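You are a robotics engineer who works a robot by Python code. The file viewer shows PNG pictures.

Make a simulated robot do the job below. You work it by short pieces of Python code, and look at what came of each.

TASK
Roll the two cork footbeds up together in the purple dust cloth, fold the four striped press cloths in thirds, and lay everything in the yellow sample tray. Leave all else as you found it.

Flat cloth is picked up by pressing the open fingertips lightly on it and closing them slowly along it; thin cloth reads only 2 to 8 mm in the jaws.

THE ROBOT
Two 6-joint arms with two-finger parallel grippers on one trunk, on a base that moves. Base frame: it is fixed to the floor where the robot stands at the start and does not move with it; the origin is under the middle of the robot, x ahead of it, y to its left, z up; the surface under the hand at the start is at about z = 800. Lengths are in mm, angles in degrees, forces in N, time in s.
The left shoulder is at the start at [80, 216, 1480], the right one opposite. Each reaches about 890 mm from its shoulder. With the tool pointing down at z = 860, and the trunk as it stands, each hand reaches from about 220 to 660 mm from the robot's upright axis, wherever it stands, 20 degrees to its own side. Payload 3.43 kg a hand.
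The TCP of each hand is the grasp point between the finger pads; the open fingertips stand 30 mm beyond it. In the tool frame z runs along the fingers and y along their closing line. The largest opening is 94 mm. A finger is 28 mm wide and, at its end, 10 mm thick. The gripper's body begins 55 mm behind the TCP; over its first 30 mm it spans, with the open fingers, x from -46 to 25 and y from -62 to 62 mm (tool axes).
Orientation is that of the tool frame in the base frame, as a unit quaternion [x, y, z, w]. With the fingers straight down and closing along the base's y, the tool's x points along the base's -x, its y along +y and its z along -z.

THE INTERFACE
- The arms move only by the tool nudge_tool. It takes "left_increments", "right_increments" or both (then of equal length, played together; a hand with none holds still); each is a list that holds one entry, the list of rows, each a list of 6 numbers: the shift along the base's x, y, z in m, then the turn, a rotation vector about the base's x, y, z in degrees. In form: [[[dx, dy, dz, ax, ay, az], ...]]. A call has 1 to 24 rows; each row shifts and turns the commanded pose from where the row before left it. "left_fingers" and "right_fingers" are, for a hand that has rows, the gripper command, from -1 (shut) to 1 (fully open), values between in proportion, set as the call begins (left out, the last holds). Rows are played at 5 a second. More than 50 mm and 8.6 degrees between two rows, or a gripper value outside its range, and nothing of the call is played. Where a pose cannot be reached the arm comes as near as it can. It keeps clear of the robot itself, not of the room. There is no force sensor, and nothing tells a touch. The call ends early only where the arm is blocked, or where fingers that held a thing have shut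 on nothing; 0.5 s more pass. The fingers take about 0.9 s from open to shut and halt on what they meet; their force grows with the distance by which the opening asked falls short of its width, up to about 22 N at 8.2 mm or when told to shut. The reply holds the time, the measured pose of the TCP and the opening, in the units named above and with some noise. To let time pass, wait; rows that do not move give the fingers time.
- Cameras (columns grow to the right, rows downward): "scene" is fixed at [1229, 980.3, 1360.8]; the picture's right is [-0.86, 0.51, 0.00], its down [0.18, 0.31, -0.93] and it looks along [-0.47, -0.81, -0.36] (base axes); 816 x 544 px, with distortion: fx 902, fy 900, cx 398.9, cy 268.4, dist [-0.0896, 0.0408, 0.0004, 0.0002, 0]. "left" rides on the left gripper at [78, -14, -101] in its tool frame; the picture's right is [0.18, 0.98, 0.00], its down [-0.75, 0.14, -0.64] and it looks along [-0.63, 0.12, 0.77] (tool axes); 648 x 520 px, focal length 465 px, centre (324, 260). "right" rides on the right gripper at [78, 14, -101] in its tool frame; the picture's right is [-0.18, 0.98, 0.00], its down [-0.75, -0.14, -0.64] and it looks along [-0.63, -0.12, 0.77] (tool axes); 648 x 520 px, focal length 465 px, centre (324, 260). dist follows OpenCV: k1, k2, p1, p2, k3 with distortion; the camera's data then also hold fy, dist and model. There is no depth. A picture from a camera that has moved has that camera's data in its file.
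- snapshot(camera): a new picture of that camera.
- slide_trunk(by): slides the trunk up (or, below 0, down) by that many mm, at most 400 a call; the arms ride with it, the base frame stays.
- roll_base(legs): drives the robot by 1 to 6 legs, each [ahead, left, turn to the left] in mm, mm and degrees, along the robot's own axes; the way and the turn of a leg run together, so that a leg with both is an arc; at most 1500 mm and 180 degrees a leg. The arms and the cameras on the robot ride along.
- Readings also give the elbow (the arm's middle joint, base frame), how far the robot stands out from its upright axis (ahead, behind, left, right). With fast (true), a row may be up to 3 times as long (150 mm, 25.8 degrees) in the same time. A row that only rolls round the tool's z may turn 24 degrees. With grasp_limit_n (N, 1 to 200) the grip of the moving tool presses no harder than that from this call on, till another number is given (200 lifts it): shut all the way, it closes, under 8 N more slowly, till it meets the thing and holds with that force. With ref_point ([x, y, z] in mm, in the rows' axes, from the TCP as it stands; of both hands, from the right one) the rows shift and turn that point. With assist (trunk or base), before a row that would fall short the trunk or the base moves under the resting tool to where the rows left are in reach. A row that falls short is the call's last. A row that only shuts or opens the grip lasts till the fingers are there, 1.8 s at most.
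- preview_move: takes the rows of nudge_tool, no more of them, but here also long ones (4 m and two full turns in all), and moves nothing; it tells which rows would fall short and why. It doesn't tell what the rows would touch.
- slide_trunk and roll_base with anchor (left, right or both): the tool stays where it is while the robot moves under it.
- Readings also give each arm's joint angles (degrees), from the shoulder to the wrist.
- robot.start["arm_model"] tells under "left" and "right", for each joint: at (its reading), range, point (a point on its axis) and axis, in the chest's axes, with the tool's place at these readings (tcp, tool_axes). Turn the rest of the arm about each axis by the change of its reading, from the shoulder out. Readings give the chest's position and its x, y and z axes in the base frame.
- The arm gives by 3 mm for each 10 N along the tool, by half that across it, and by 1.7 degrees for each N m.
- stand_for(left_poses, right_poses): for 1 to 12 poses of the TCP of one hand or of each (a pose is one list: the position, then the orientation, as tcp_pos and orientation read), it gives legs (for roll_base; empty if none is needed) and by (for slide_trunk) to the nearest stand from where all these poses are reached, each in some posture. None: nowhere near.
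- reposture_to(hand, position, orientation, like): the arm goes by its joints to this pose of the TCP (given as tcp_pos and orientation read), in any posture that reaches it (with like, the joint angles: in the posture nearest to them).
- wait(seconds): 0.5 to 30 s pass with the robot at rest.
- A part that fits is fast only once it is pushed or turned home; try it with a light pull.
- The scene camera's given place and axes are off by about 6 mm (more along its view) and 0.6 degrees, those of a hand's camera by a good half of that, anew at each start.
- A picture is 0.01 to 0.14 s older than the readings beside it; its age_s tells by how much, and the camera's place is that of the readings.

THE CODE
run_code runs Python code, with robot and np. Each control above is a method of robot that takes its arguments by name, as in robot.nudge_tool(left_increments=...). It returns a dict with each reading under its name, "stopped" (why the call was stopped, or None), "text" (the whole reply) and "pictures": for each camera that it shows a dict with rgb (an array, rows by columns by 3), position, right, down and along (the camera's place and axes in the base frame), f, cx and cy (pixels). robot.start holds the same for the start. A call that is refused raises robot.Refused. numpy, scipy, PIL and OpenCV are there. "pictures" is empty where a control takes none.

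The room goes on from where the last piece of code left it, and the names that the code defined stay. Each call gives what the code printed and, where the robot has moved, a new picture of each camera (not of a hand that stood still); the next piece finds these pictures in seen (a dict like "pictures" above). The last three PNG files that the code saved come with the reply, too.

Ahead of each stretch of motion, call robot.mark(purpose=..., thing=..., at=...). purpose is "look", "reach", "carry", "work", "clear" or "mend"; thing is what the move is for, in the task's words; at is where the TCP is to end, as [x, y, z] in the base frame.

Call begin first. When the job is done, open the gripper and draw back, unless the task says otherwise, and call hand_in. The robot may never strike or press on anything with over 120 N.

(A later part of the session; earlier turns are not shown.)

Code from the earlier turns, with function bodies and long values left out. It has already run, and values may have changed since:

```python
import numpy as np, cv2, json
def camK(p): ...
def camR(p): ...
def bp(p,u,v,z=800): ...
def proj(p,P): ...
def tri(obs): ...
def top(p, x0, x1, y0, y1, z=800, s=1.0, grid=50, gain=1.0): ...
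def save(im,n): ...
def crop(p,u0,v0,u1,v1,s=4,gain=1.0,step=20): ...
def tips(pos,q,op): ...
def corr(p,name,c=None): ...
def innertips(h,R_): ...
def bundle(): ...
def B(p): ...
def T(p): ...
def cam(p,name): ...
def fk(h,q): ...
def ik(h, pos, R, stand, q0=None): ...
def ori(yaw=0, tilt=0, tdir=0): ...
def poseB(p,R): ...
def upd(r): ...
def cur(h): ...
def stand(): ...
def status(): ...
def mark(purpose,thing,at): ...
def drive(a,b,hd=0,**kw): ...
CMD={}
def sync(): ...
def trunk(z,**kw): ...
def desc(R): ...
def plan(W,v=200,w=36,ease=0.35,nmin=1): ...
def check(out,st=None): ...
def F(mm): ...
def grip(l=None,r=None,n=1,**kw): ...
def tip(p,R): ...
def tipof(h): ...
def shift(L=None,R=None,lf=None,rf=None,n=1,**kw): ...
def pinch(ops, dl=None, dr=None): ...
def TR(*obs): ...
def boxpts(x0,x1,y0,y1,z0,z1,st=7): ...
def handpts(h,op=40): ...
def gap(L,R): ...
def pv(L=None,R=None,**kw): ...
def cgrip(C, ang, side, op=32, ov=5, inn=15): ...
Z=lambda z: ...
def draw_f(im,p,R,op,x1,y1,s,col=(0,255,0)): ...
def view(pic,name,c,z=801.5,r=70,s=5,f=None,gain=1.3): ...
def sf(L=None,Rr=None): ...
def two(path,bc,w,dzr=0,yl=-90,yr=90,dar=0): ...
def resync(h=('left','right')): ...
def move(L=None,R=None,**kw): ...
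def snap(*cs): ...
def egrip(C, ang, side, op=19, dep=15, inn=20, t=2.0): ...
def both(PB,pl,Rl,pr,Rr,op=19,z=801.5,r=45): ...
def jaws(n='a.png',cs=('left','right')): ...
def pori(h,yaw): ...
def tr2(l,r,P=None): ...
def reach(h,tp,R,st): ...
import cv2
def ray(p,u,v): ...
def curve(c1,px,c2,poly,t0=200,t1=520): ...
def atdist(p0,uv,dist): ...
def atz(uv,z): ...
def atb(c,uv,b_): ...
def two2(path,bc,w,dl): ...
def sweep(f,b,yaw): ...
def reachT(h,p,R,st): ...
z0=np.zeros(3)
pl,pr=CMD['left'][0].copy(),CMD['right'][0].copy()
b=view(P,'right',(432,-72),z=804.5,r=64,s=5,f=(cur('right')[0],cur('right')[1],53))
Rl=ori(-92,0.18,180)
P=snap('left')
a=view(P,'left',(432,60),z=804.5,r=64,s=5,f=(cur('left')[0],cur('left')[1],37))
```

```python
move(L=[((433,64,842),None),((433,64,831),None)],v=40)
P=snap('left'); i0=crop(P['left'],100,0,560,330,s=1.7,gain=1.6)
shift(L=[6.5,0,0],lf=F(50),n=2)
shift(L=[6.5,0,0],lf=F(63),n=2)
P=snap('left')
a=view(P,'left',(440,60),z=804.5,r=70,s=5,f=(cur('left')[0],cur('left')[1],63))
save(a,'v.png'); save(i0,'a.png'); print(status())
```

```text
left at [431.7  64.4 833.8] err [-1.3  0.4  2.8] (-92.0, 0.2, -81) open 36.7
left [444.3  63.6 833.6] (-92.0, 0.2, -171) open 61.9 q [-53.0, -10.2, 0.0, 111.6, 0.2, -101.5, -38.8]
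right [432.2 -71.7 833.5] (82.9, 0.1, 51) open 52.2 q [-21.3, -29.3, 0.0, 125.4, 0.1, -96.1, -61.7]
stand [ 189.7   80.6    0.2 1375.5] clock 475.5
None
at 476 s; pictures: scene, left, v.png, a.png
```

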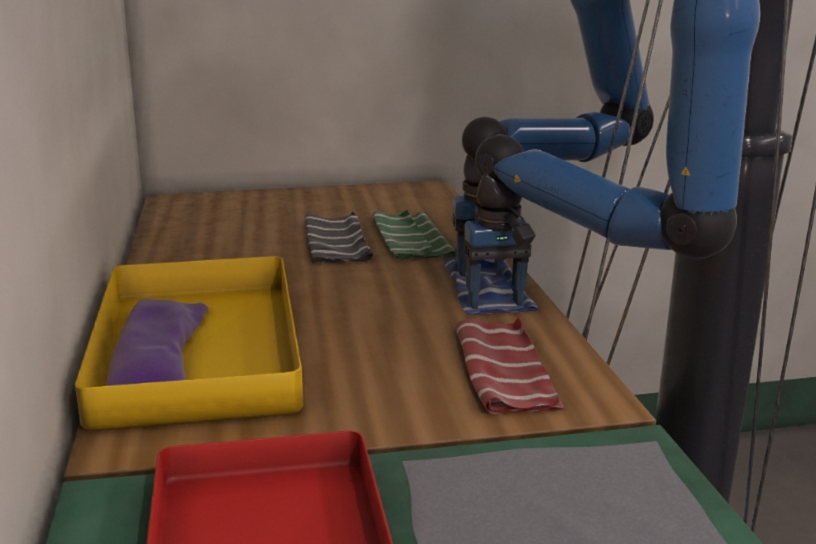

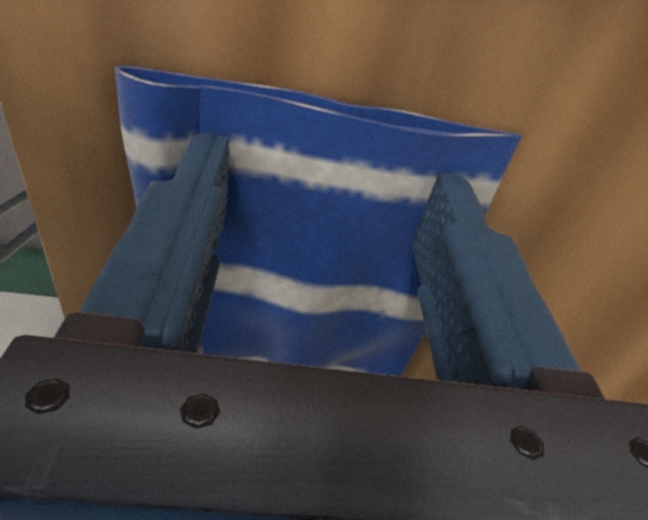

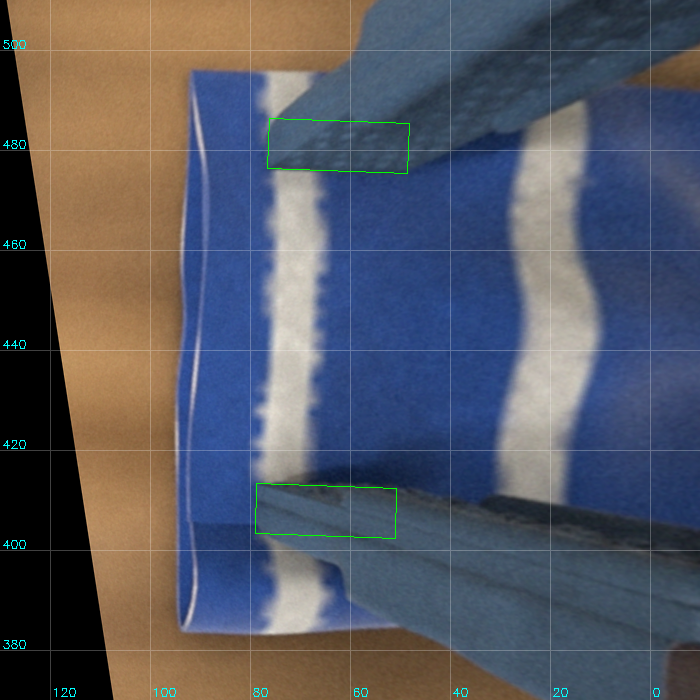

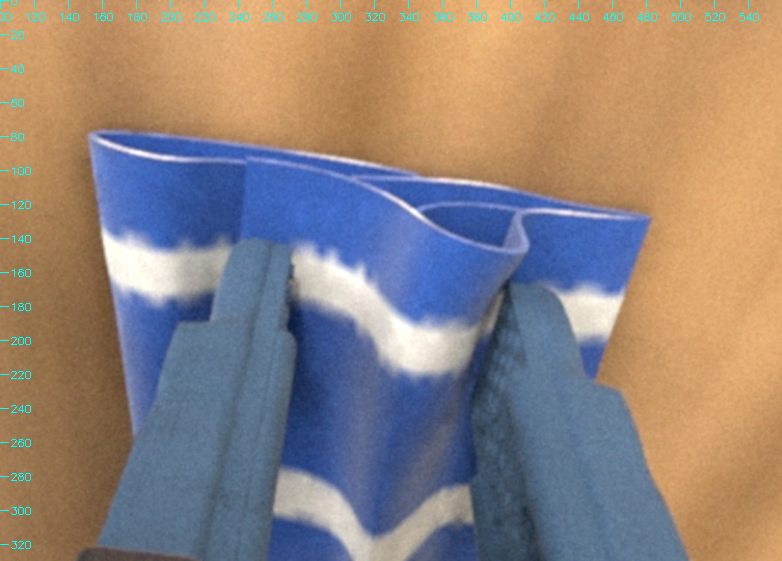

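```python
mark('mend','blue press cloth',(414,48,830.5))
Rl=ori(-92.5,1.0,0); Rr=ori(87.5,1.0,0)
move(L=[((445,63,846),None),((432,56,853),None),((414.5,48,850),Rl)],R=[((432,-72,846),None),((421,-76,853),None),((408,-80,850),Rr)],v=70)
grip(F(49),F(49))
P=snap('scene','left','right')
a=view(P,'left',(420,45),z=804.5,r=64,s=5,f=(cur('left')[0],cur('left')[1],49))
b=view(P,'right',(415,-90),z=804.5,r=64,s=5,f=(cur('right')[0],cur('right')[1],49))
save(np.hstack([a,b]),'v.png')
```

```text
left at [413.1  49.  849.7] err [-1.4  1.  -0.3] (-92.2, 1.1, -4) open 62.6
right at [408.3 -79.9 850.1] err [0.3 0.1 0.1] (87.4, 0.9, -7) open 52.6
open 48.6 48.6
at 478 s; pictures: scene, right, left, v.png
```

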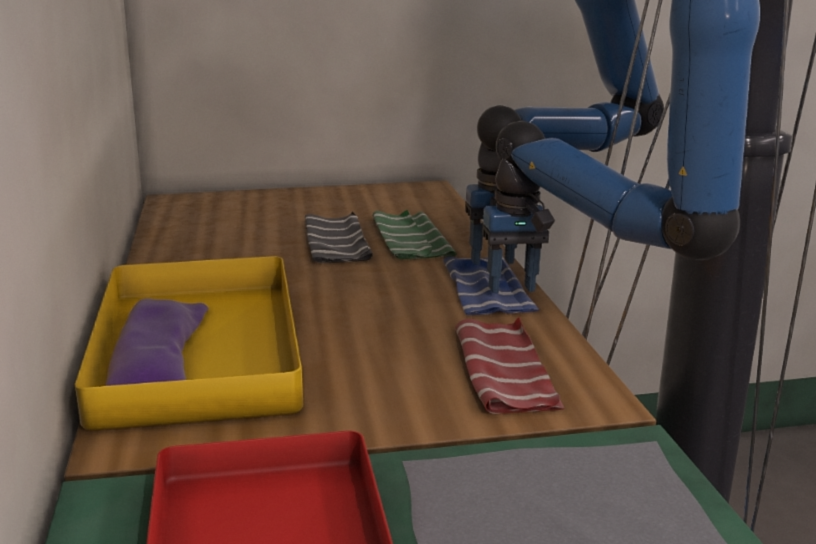

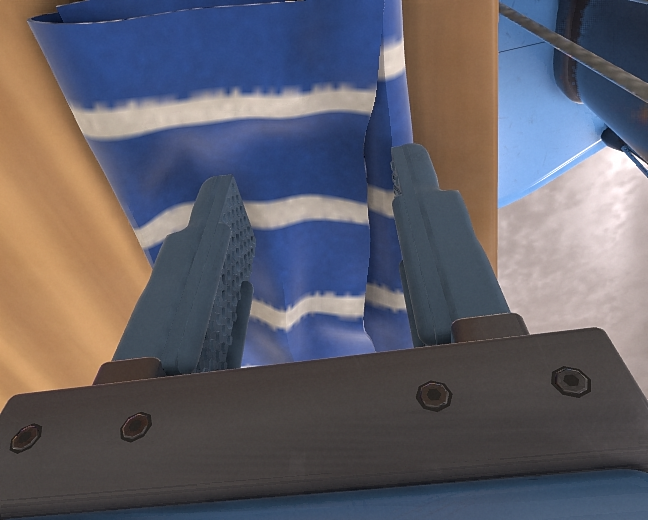

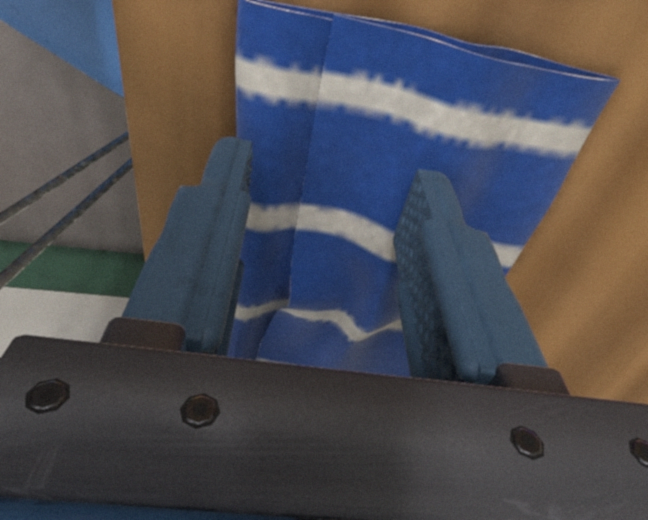

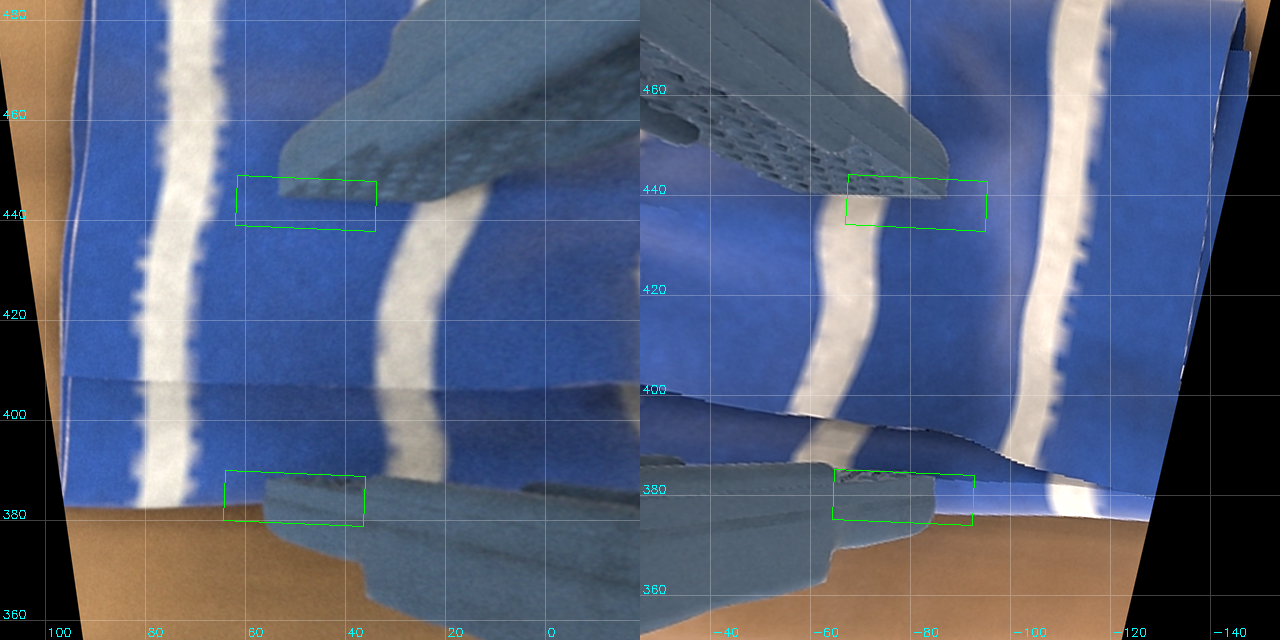

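```python
move(L=[((414,51,841),None),((414,51,830.2),None)],R=[((406.3,-73,841),None),((406.3,-73,830.2),None)],v=45)
d=np.array([0.999,-0.044,0])
pinch([49,38,27,16],d,d)
print(status())
P=snap('left','right')
save(np.hstack([crop(P[c],130,0,530,330,s=2,gain=1.6 if c=='left' else 1.15) for c in ('left','right')]),'a.png')
```

```text
left at [412.6  51.3 832.4] err [-1.4  0.3  2.2] (-92.2, 1.4, -12) open 48.6
right at [406.9 -72.9 832.1] err [0.6 0.1 1.9] (87.4, 1.0, -1) open 48.6
open 38.2 35.6; open 26.6 25.6; open 14.8 16.2; 
left [429.   50.5 832.6] (-92.2, 1.1, -4) open 14.8 q [-57.7, -10.3, 0.0, 111.4, -0.9, -100.6, -34.6]
right [422.2 -73.6 832.2] (87.6, 1.2, 5) open 16.2 q [-22.5, -31.7, 0.0, 126.4, -0.4, -93.6, -65.3]
stand [ 189.5   80.8    0.2 1375.5] clock 482.4
None
at 482 s; pictures: scene, right, left, a.png
```

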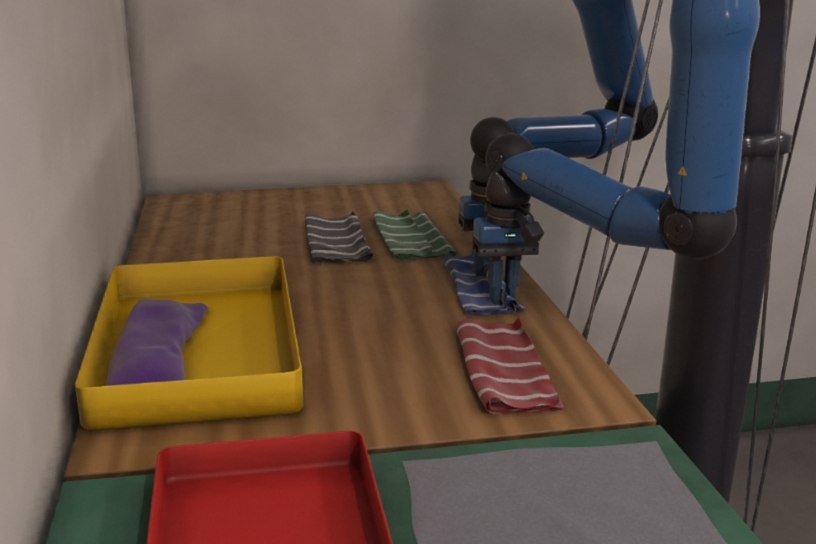

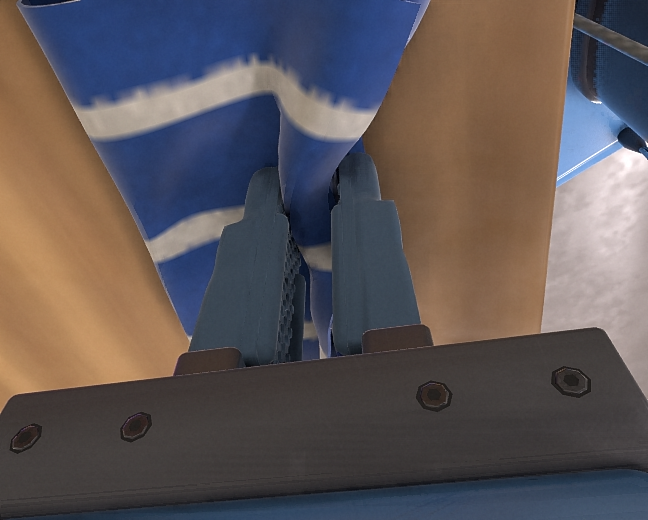

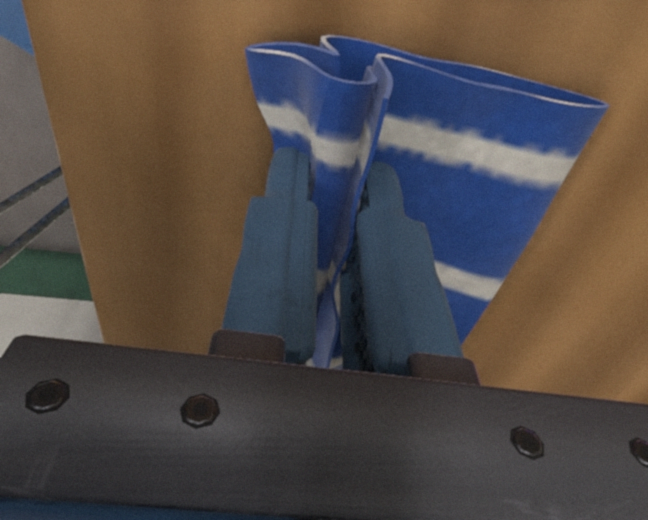

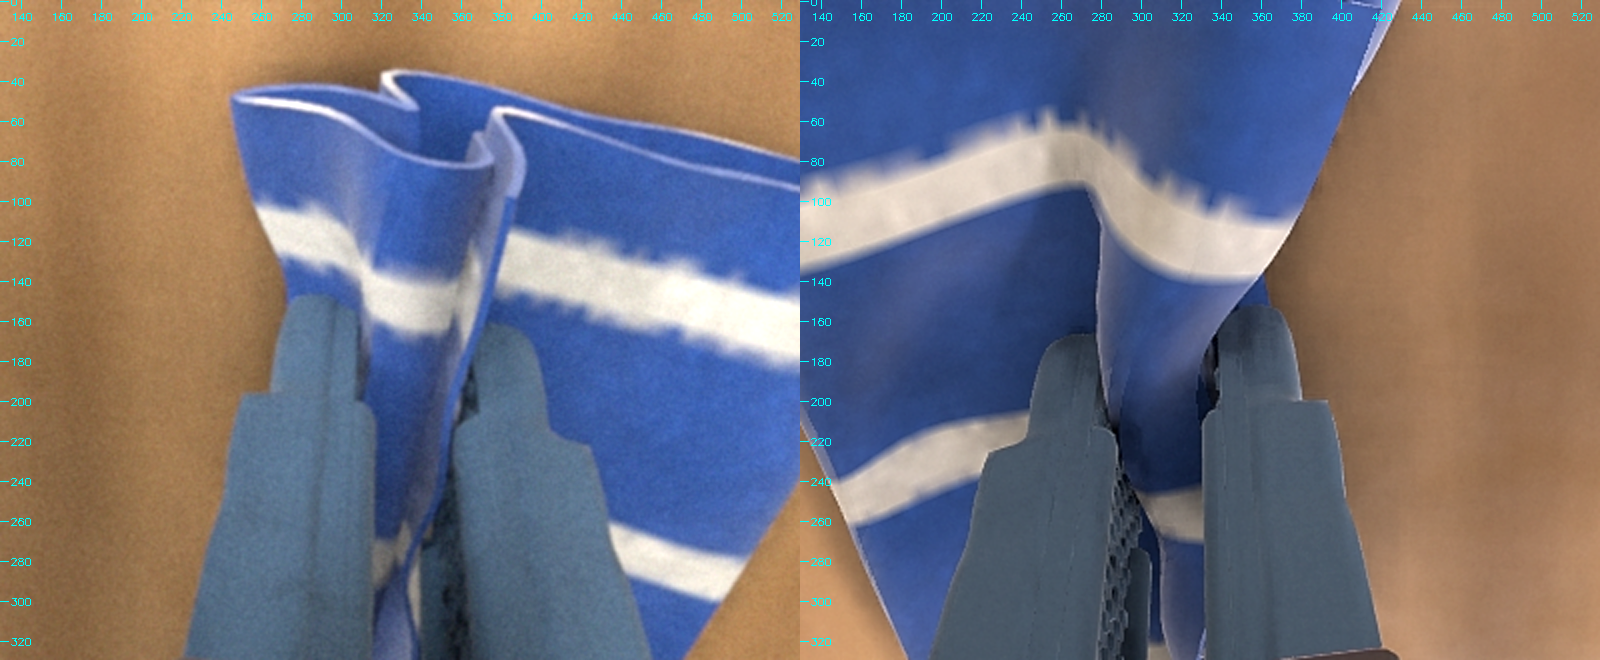

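```python
shift(L=d*4.5,R=d*4.5,lf=-1,rf=-1,n=4)
print(status())
P=snap('left','right')
save(np.hstack([crop(P[c],130,0,530,330,s=2,gain=1.6 if c=='left' else 1.15) for c in ('left','right')]),'a.png')
```

```text
left [432.4  50.4 832.6] (-92.3, 1.2, -14) open 10.8 q [-57.0, -10.1, 0.0, 111.3, -0.9, -100.3, -35.4]
right [425.7 -73.8 832.3] (87.7, 1.1, 13) open 10.4 q [-21.6, -31.1, 0.0, 126.1, -0.1, -94.0, -66.1]
stand [ 189.    80.7    0.2 1375.5] clock 483.5
None
at 484 s; pictures: scene, right, left, a.png
```

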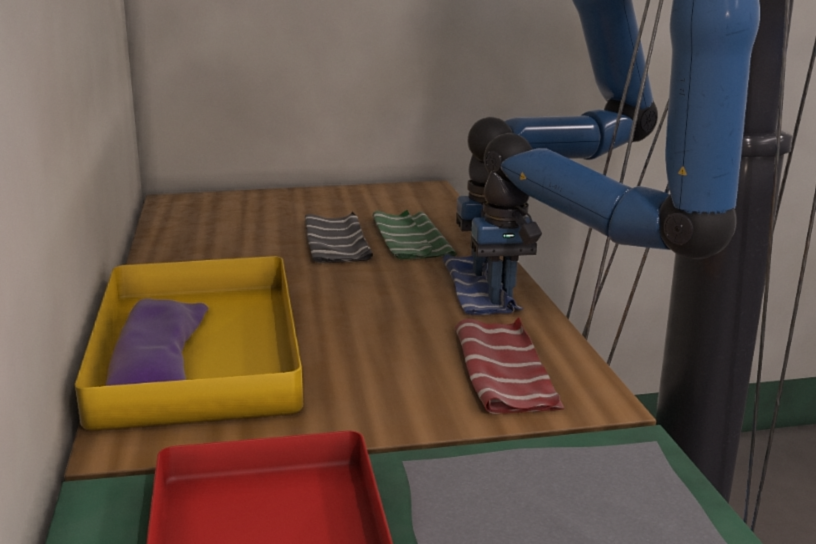

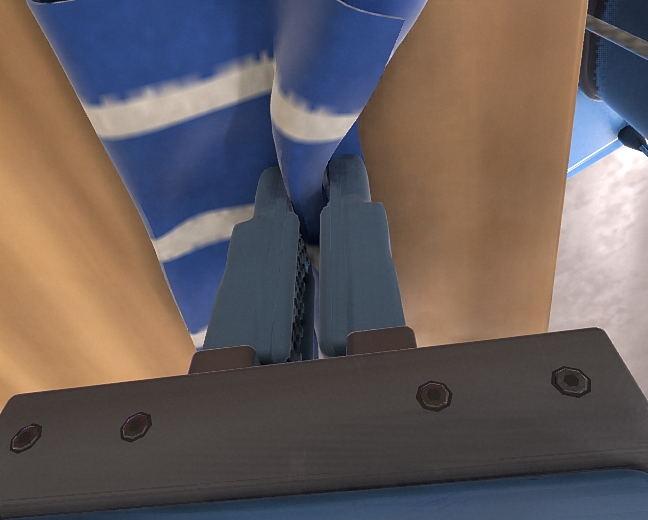

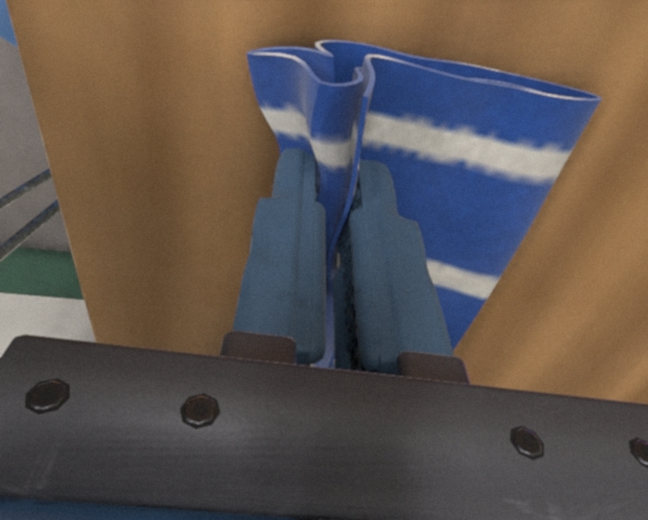

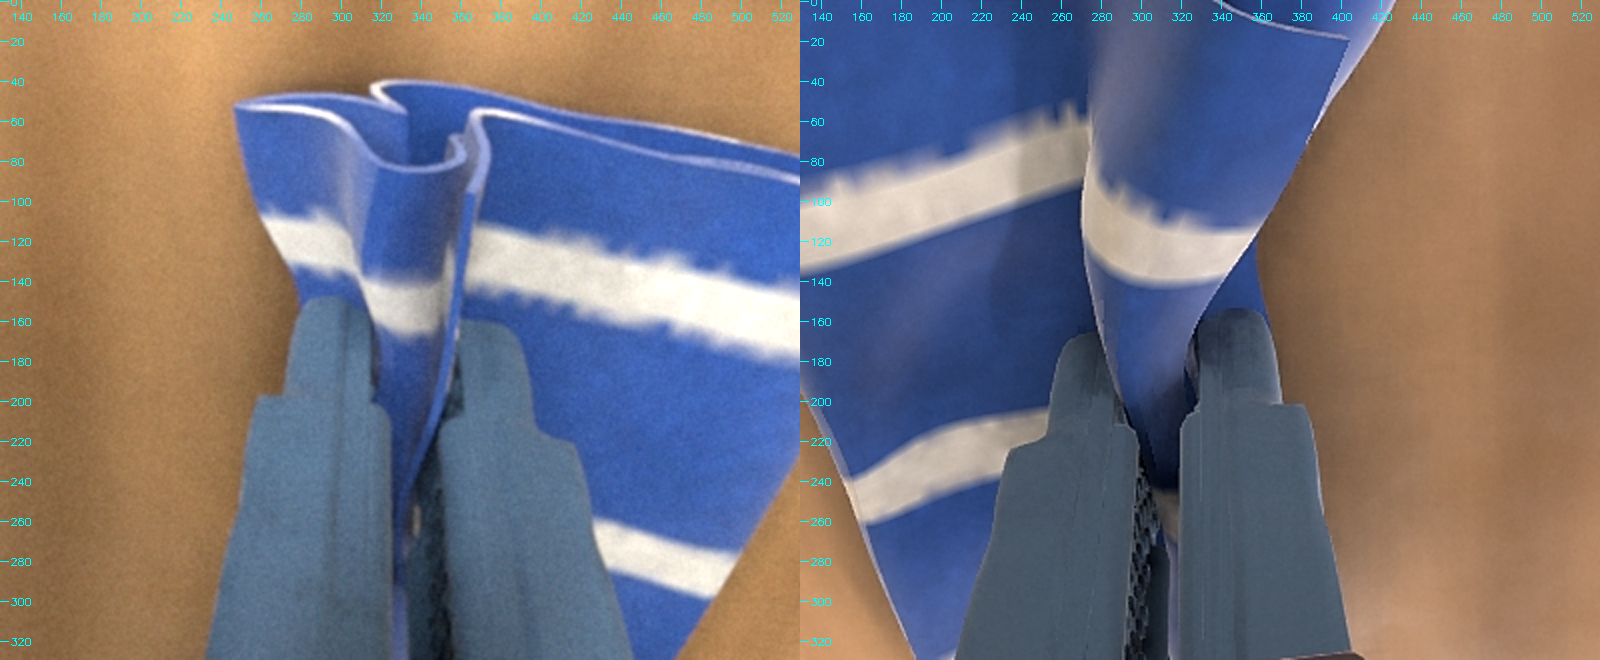

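```python
mark('carry','blue press cloth',(845,215,835))
pl,pr=CMD['left'][0].copy(),CMD['right'][0].copy()
move(L=[(pl+[0,0,12],None),(pl+[8,0,32],None)],R=[(pr+[0,0,12],None),(pr+[8,0,32],None)],v=50)
P=snap('scene','left','right')
save(crop(P['scene'],420,220,560,340,s=7,gain=1.5),'a.png')
print(status())
```

```text
left at [440.8  50.6 862.1] err [-2.2  0.5 -0.1] (-92.3, 1.2, -7) open 10.4
right at [435.5 -73.9 862.8] err [0.2 0.1 0.6] (87.7, 1.2, 13) open 9.7
left [440.8  50.6 862.1] (-92.3, 1.2, -7) open 10.4 q [-55.8, -8.8, 0.0, 115.4, -0.9, -105.9, -36.7]
right [435.5 -73.9 862.8] (87.7, 1.2, 13) open 9.7 q [-20.6, -29.5, 0.0, 130.8, -0.1, -100.2, -67.2]
stand [ 190.3   80.5    0.2 1375.5] clock 485.2
None
at 485 s; pictures: scene, right, left, a.png
```

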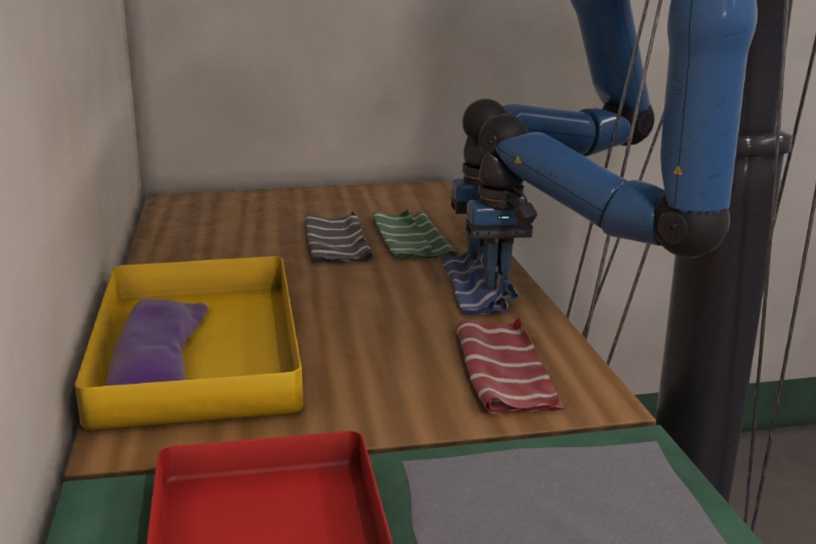

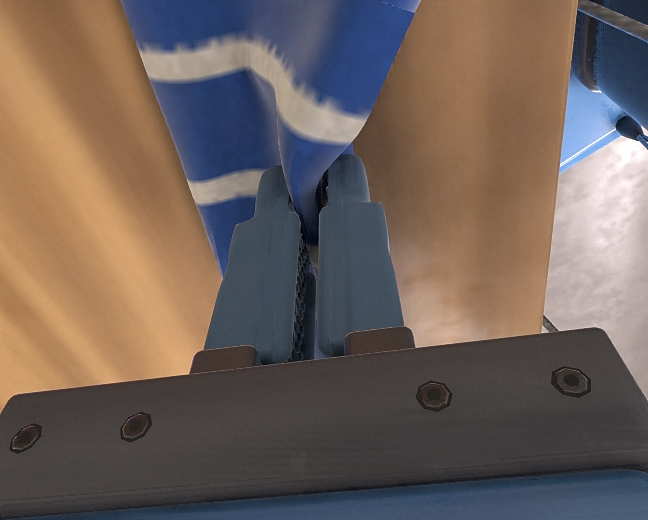

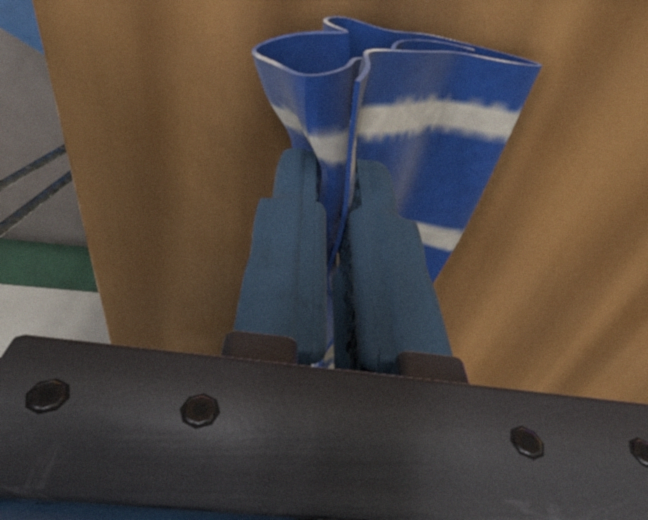

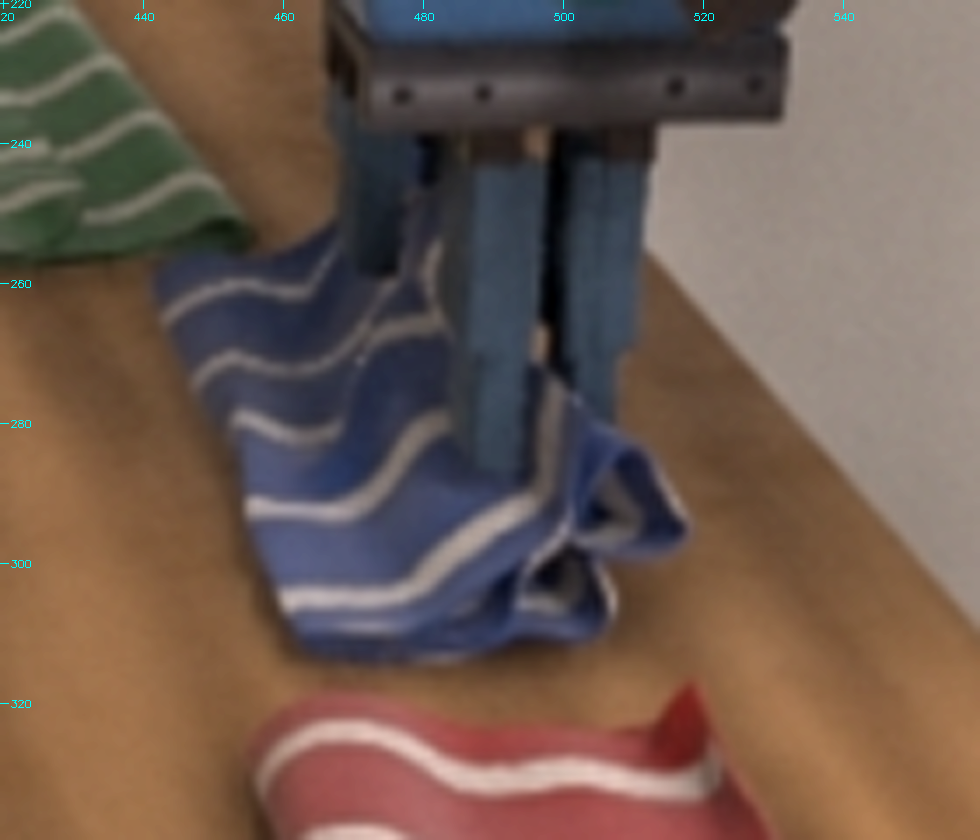

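```python
c=cam(P['right'],'right')
im=P['right']['rgb'].copy()
for a_,col in ((390,(255,0,0)),(405,(0,255,0)),(420,(255,255,0))):
    uv=proj(c,np.array([[a_,b_,803.] for b_ in range(-150,60,10)]))
    for u_,v_ in uv: cv2.circle(im,(int(u_),int(v_)),2,col,-1)
im2=crop(P['right'],270,80,410,260,s=4,gain=1.6)
H=max(im.shape[0],im2.shape[0]); pad=lambda x:np.pad(x,((0,H-x.shape[0]),(0,0),(0,0)))
save(np.hstack([pad(im),pad(im2)]),'a.png')
```

```text
at 485 s; pictures: a.png
```

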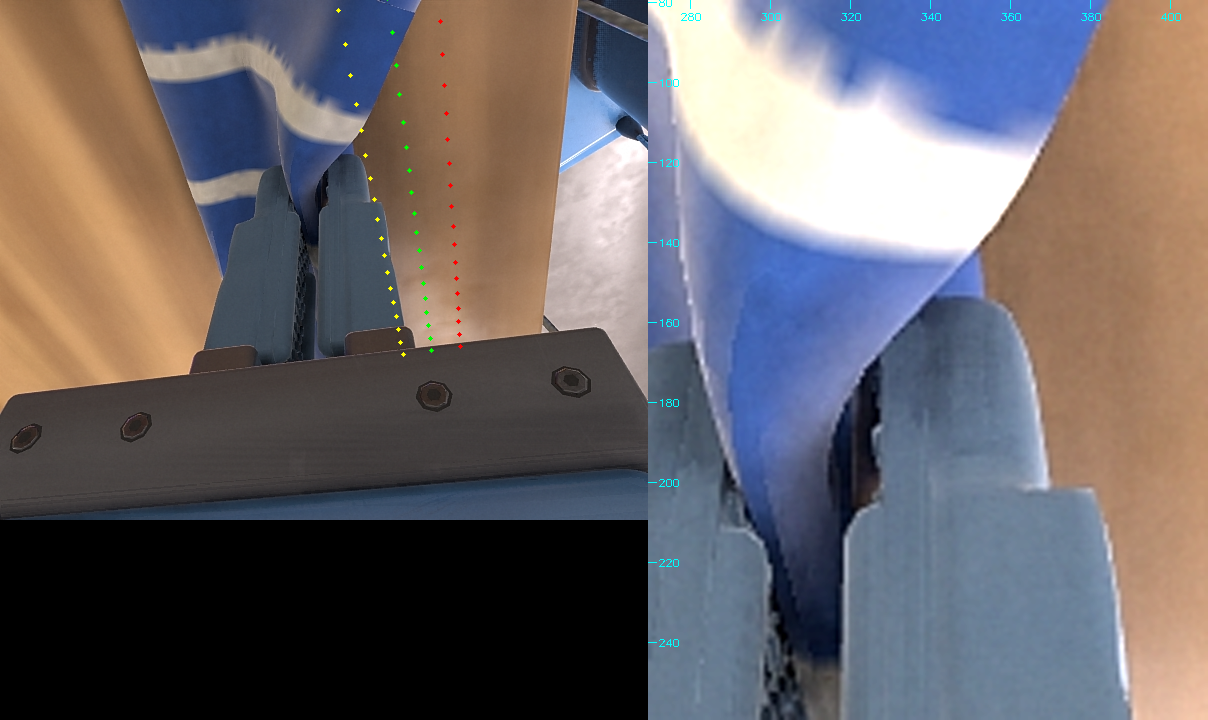

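```python
move(L=[(pl+[24,0,62],ori(-92.5,2,0)),(pl+[40,0,92],ori(-92.5,4,0))],R=[(pr+[24,0,62],ori(87.5,2,0)),(pr+[40,0,92],ori(87.5,4,0))],v=70)
P=snap('scene','left','right')
save(crop(P['scene'],410,190,560,340,s=6,gain=1.5),'a.png')
print(status())
```

```text
left at [474.1  50.7 922.1] err [-0.9  0.6 -0.1] (-92.5, 3.9, 0) open 10.4
right at [466.6 -73.6 922.3] err [-0.7  0.3  0.1] (87.7, 4.2, -3) open 9.7
left [474.1  50.7 922.1] (-92.5, 3.9, 0) open 10.4 q [-52.3, -4.0, 0.0, 121.8, -3.5, -115.4, -41.6]
right [466.6 -73.6 922.3] (87.7, 4.2, -3) open 9.7 q [-19.1, -23.8, 0.0, 138.3, -1.7, -110.6, -69.3]
stand [ 190.6   80.5    0.2 1375.5] clock 487.2
None
at 488 s; pictures: scene, right, left, a.png
```

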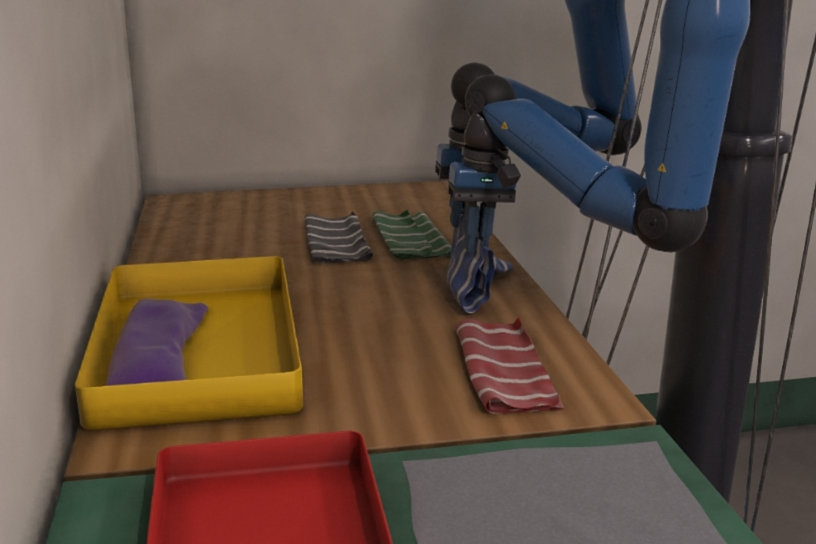

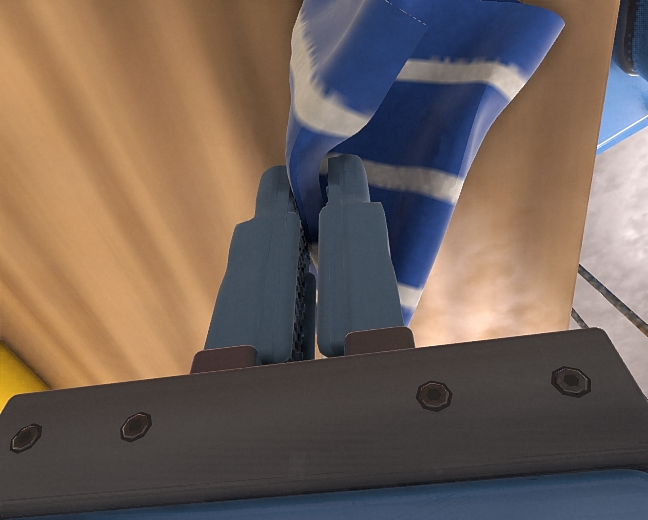

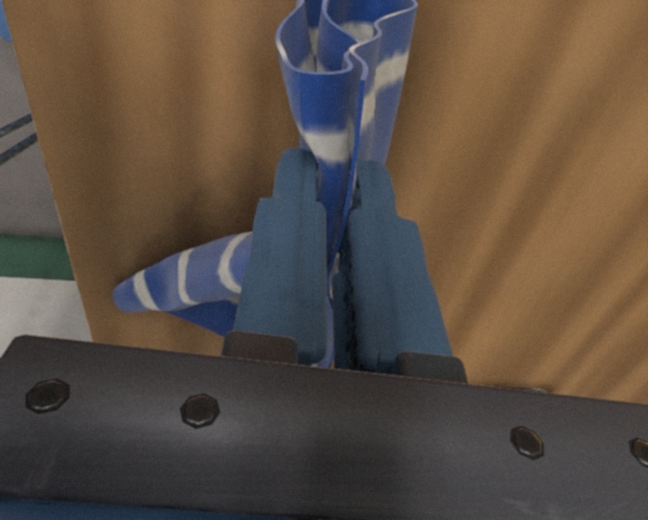

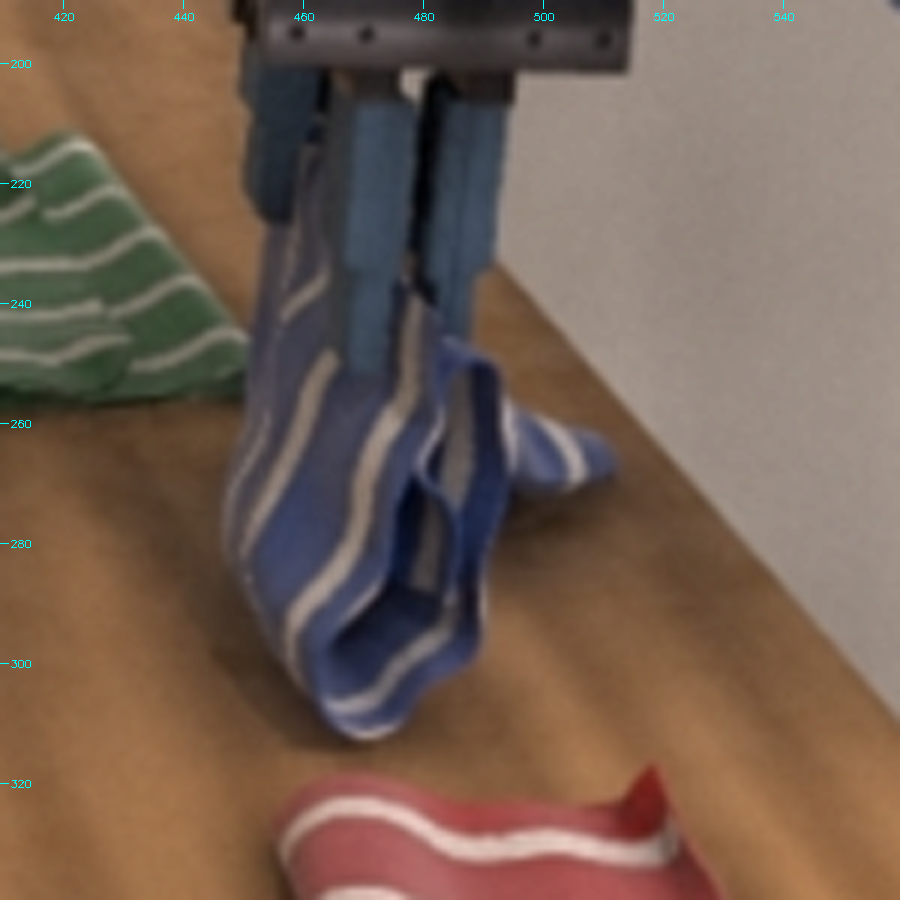

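```python
print(TR((P,'left',114,297),(P,'right',563,24),(P,'scene',512,267)))
print(bp(cam(P['scene'],'scene'),471,312,803))
a=crop(P['right'],260,0,600,340,s=2.5,gain=1.5); b=crop(P['left'],90,0,430,340,s=2.5,gain=1.9)
save(np.hstack([b,a]),'a.png')
```

```text
[371.7 -85.5 806.3] [array([ 0.6, -3. ]), array([ 0.3, -1.9]), array([-0. , -0.9])]
[371.71843024 -85.50729096 806.30181245]
[490.56133996  88.74357087 803.        ]
at 488 s; pictures: a.png
```

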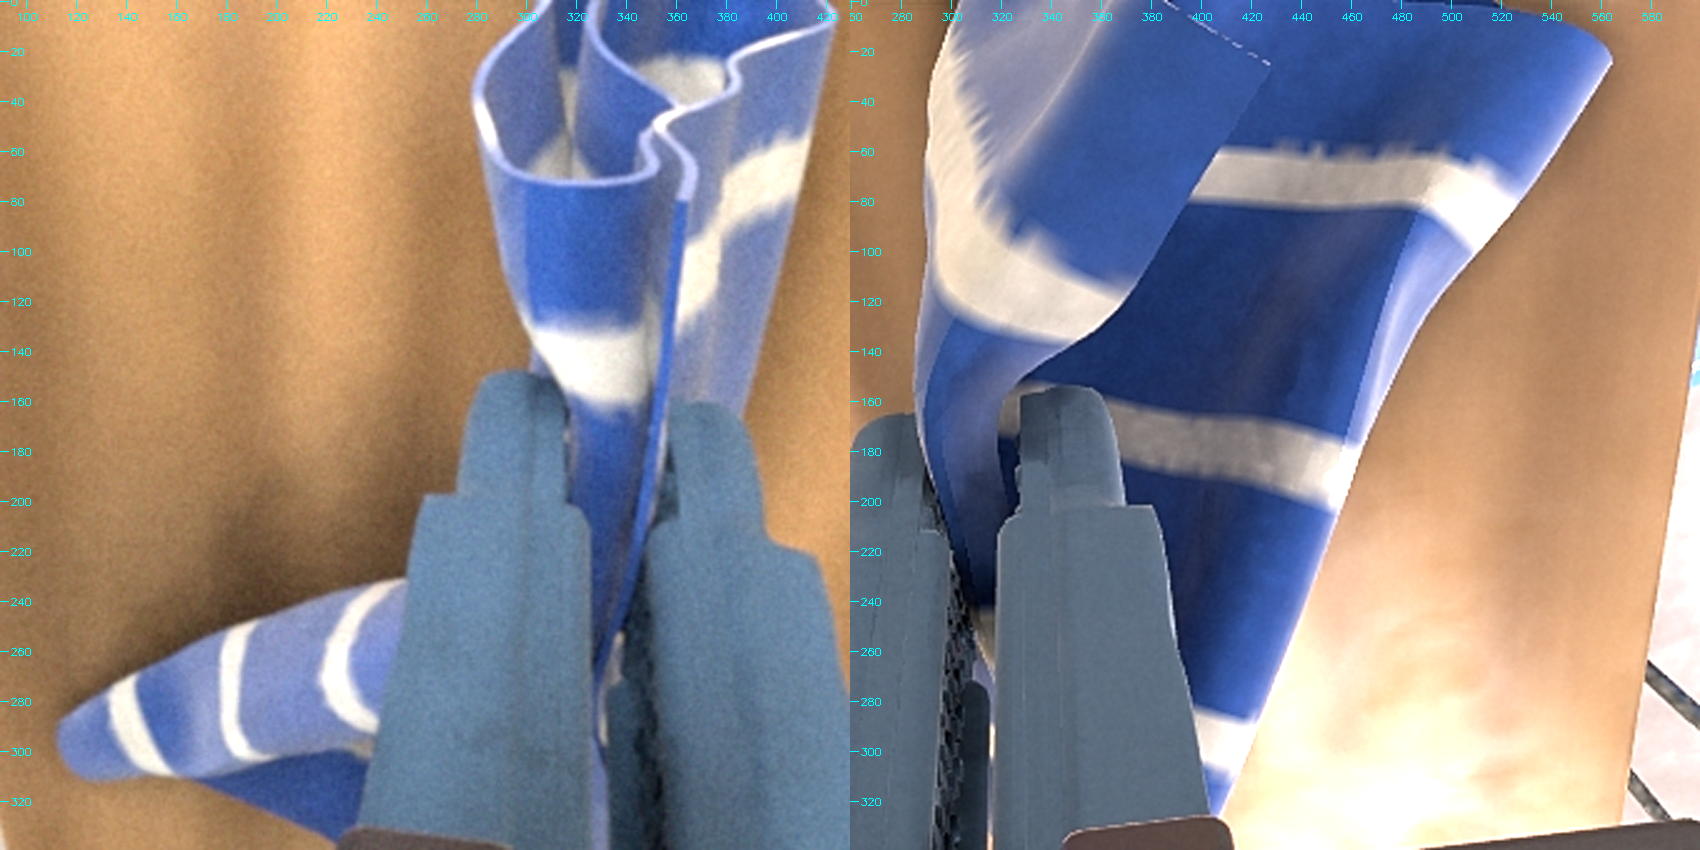

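```python
mark('mend','blue press cloth',(445,50,836))
Rl=ori(-92.5,1,0); Rr=ori(87.5,1,0)
move(L=[((457,50,893),ori(-92.5,2,0)),((444,50,866),Rl),((441,50,850),Rl)],R=[((454,-74,893),ori(87.5,2,0)),((440,-74,866),Rr),((433,-74,850),Rr)],v=60)
P=snap('scene','left','right')
save(crop(P['scene'],420,220,560,340,s=7,gain=1.5),'a.png')
```

```text
left at [439.6  50.8 850. ] err [-1.4  0.8 -0. ] (-92.2, 1.0, -1) open 10.4
right at [433.5 -74.  850.3] err [ 0.5 -0.   0.3] (87.6, 1.1, 13) open 9.7
at 490 s; pictures: scene, right, left, a.png
```

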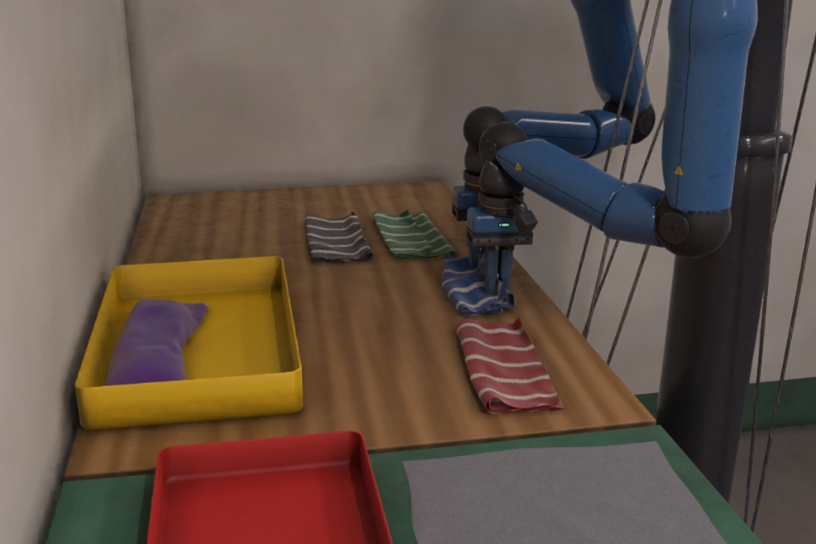

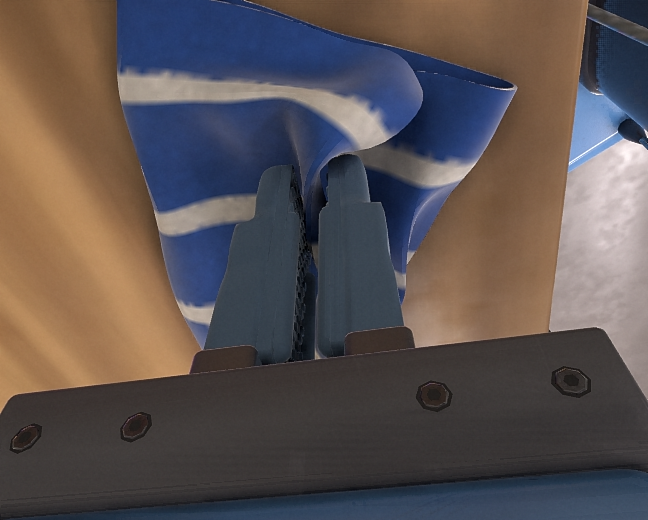

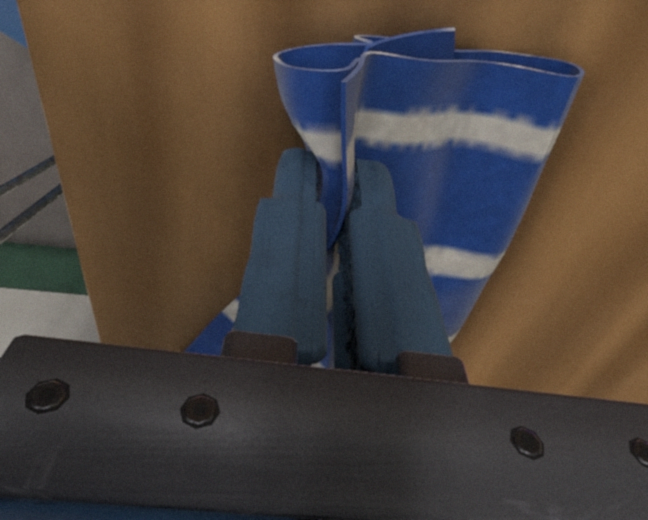

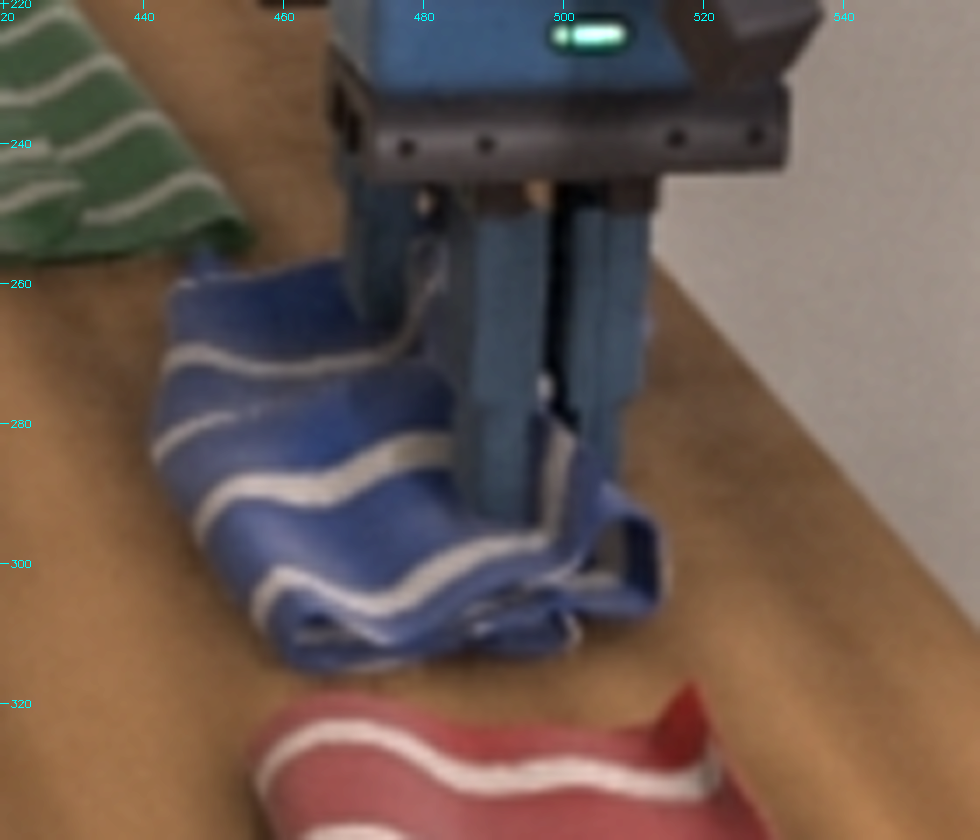

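```python
ims=[top(cam(P[c],c),340,540,-170,130,z=804,s=3,grid=20,gain=g) for c,g in (('left',1.7),('right',1.3),('scene',1.6))]
save(np.vstack(ims[:2]),'v.png'); save(ims[2],'a.png')
```

```text
at 490 s; pictures: v.png, a.png
```

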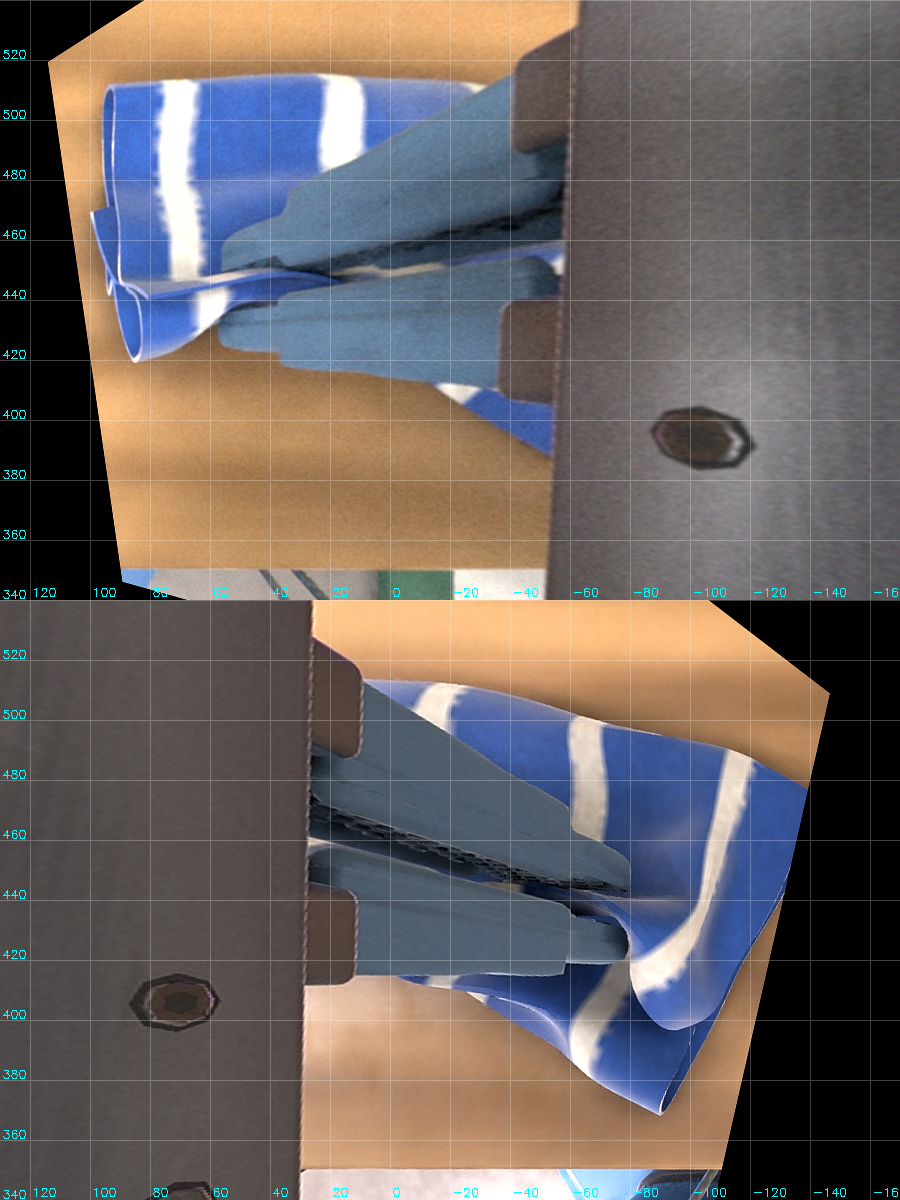

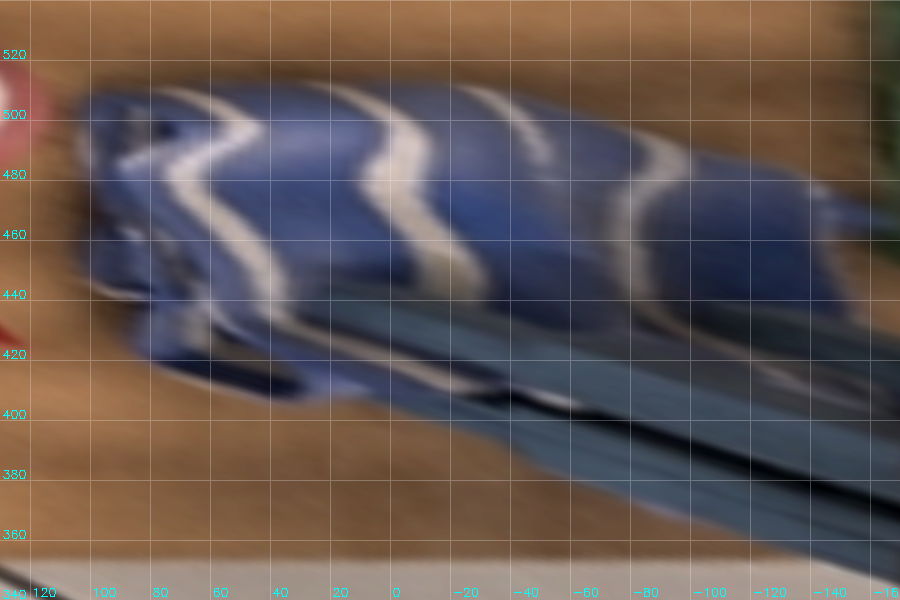

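```python
save(crop(P['left'],260,10,600,130,s=4.5,gain=2.0),'a.png')
save(crop(P['scene'],445,280,525,325,s=14,gain=2.0),'v.png')
```

```text
at 490 s; pictures: a.png, v.png
```

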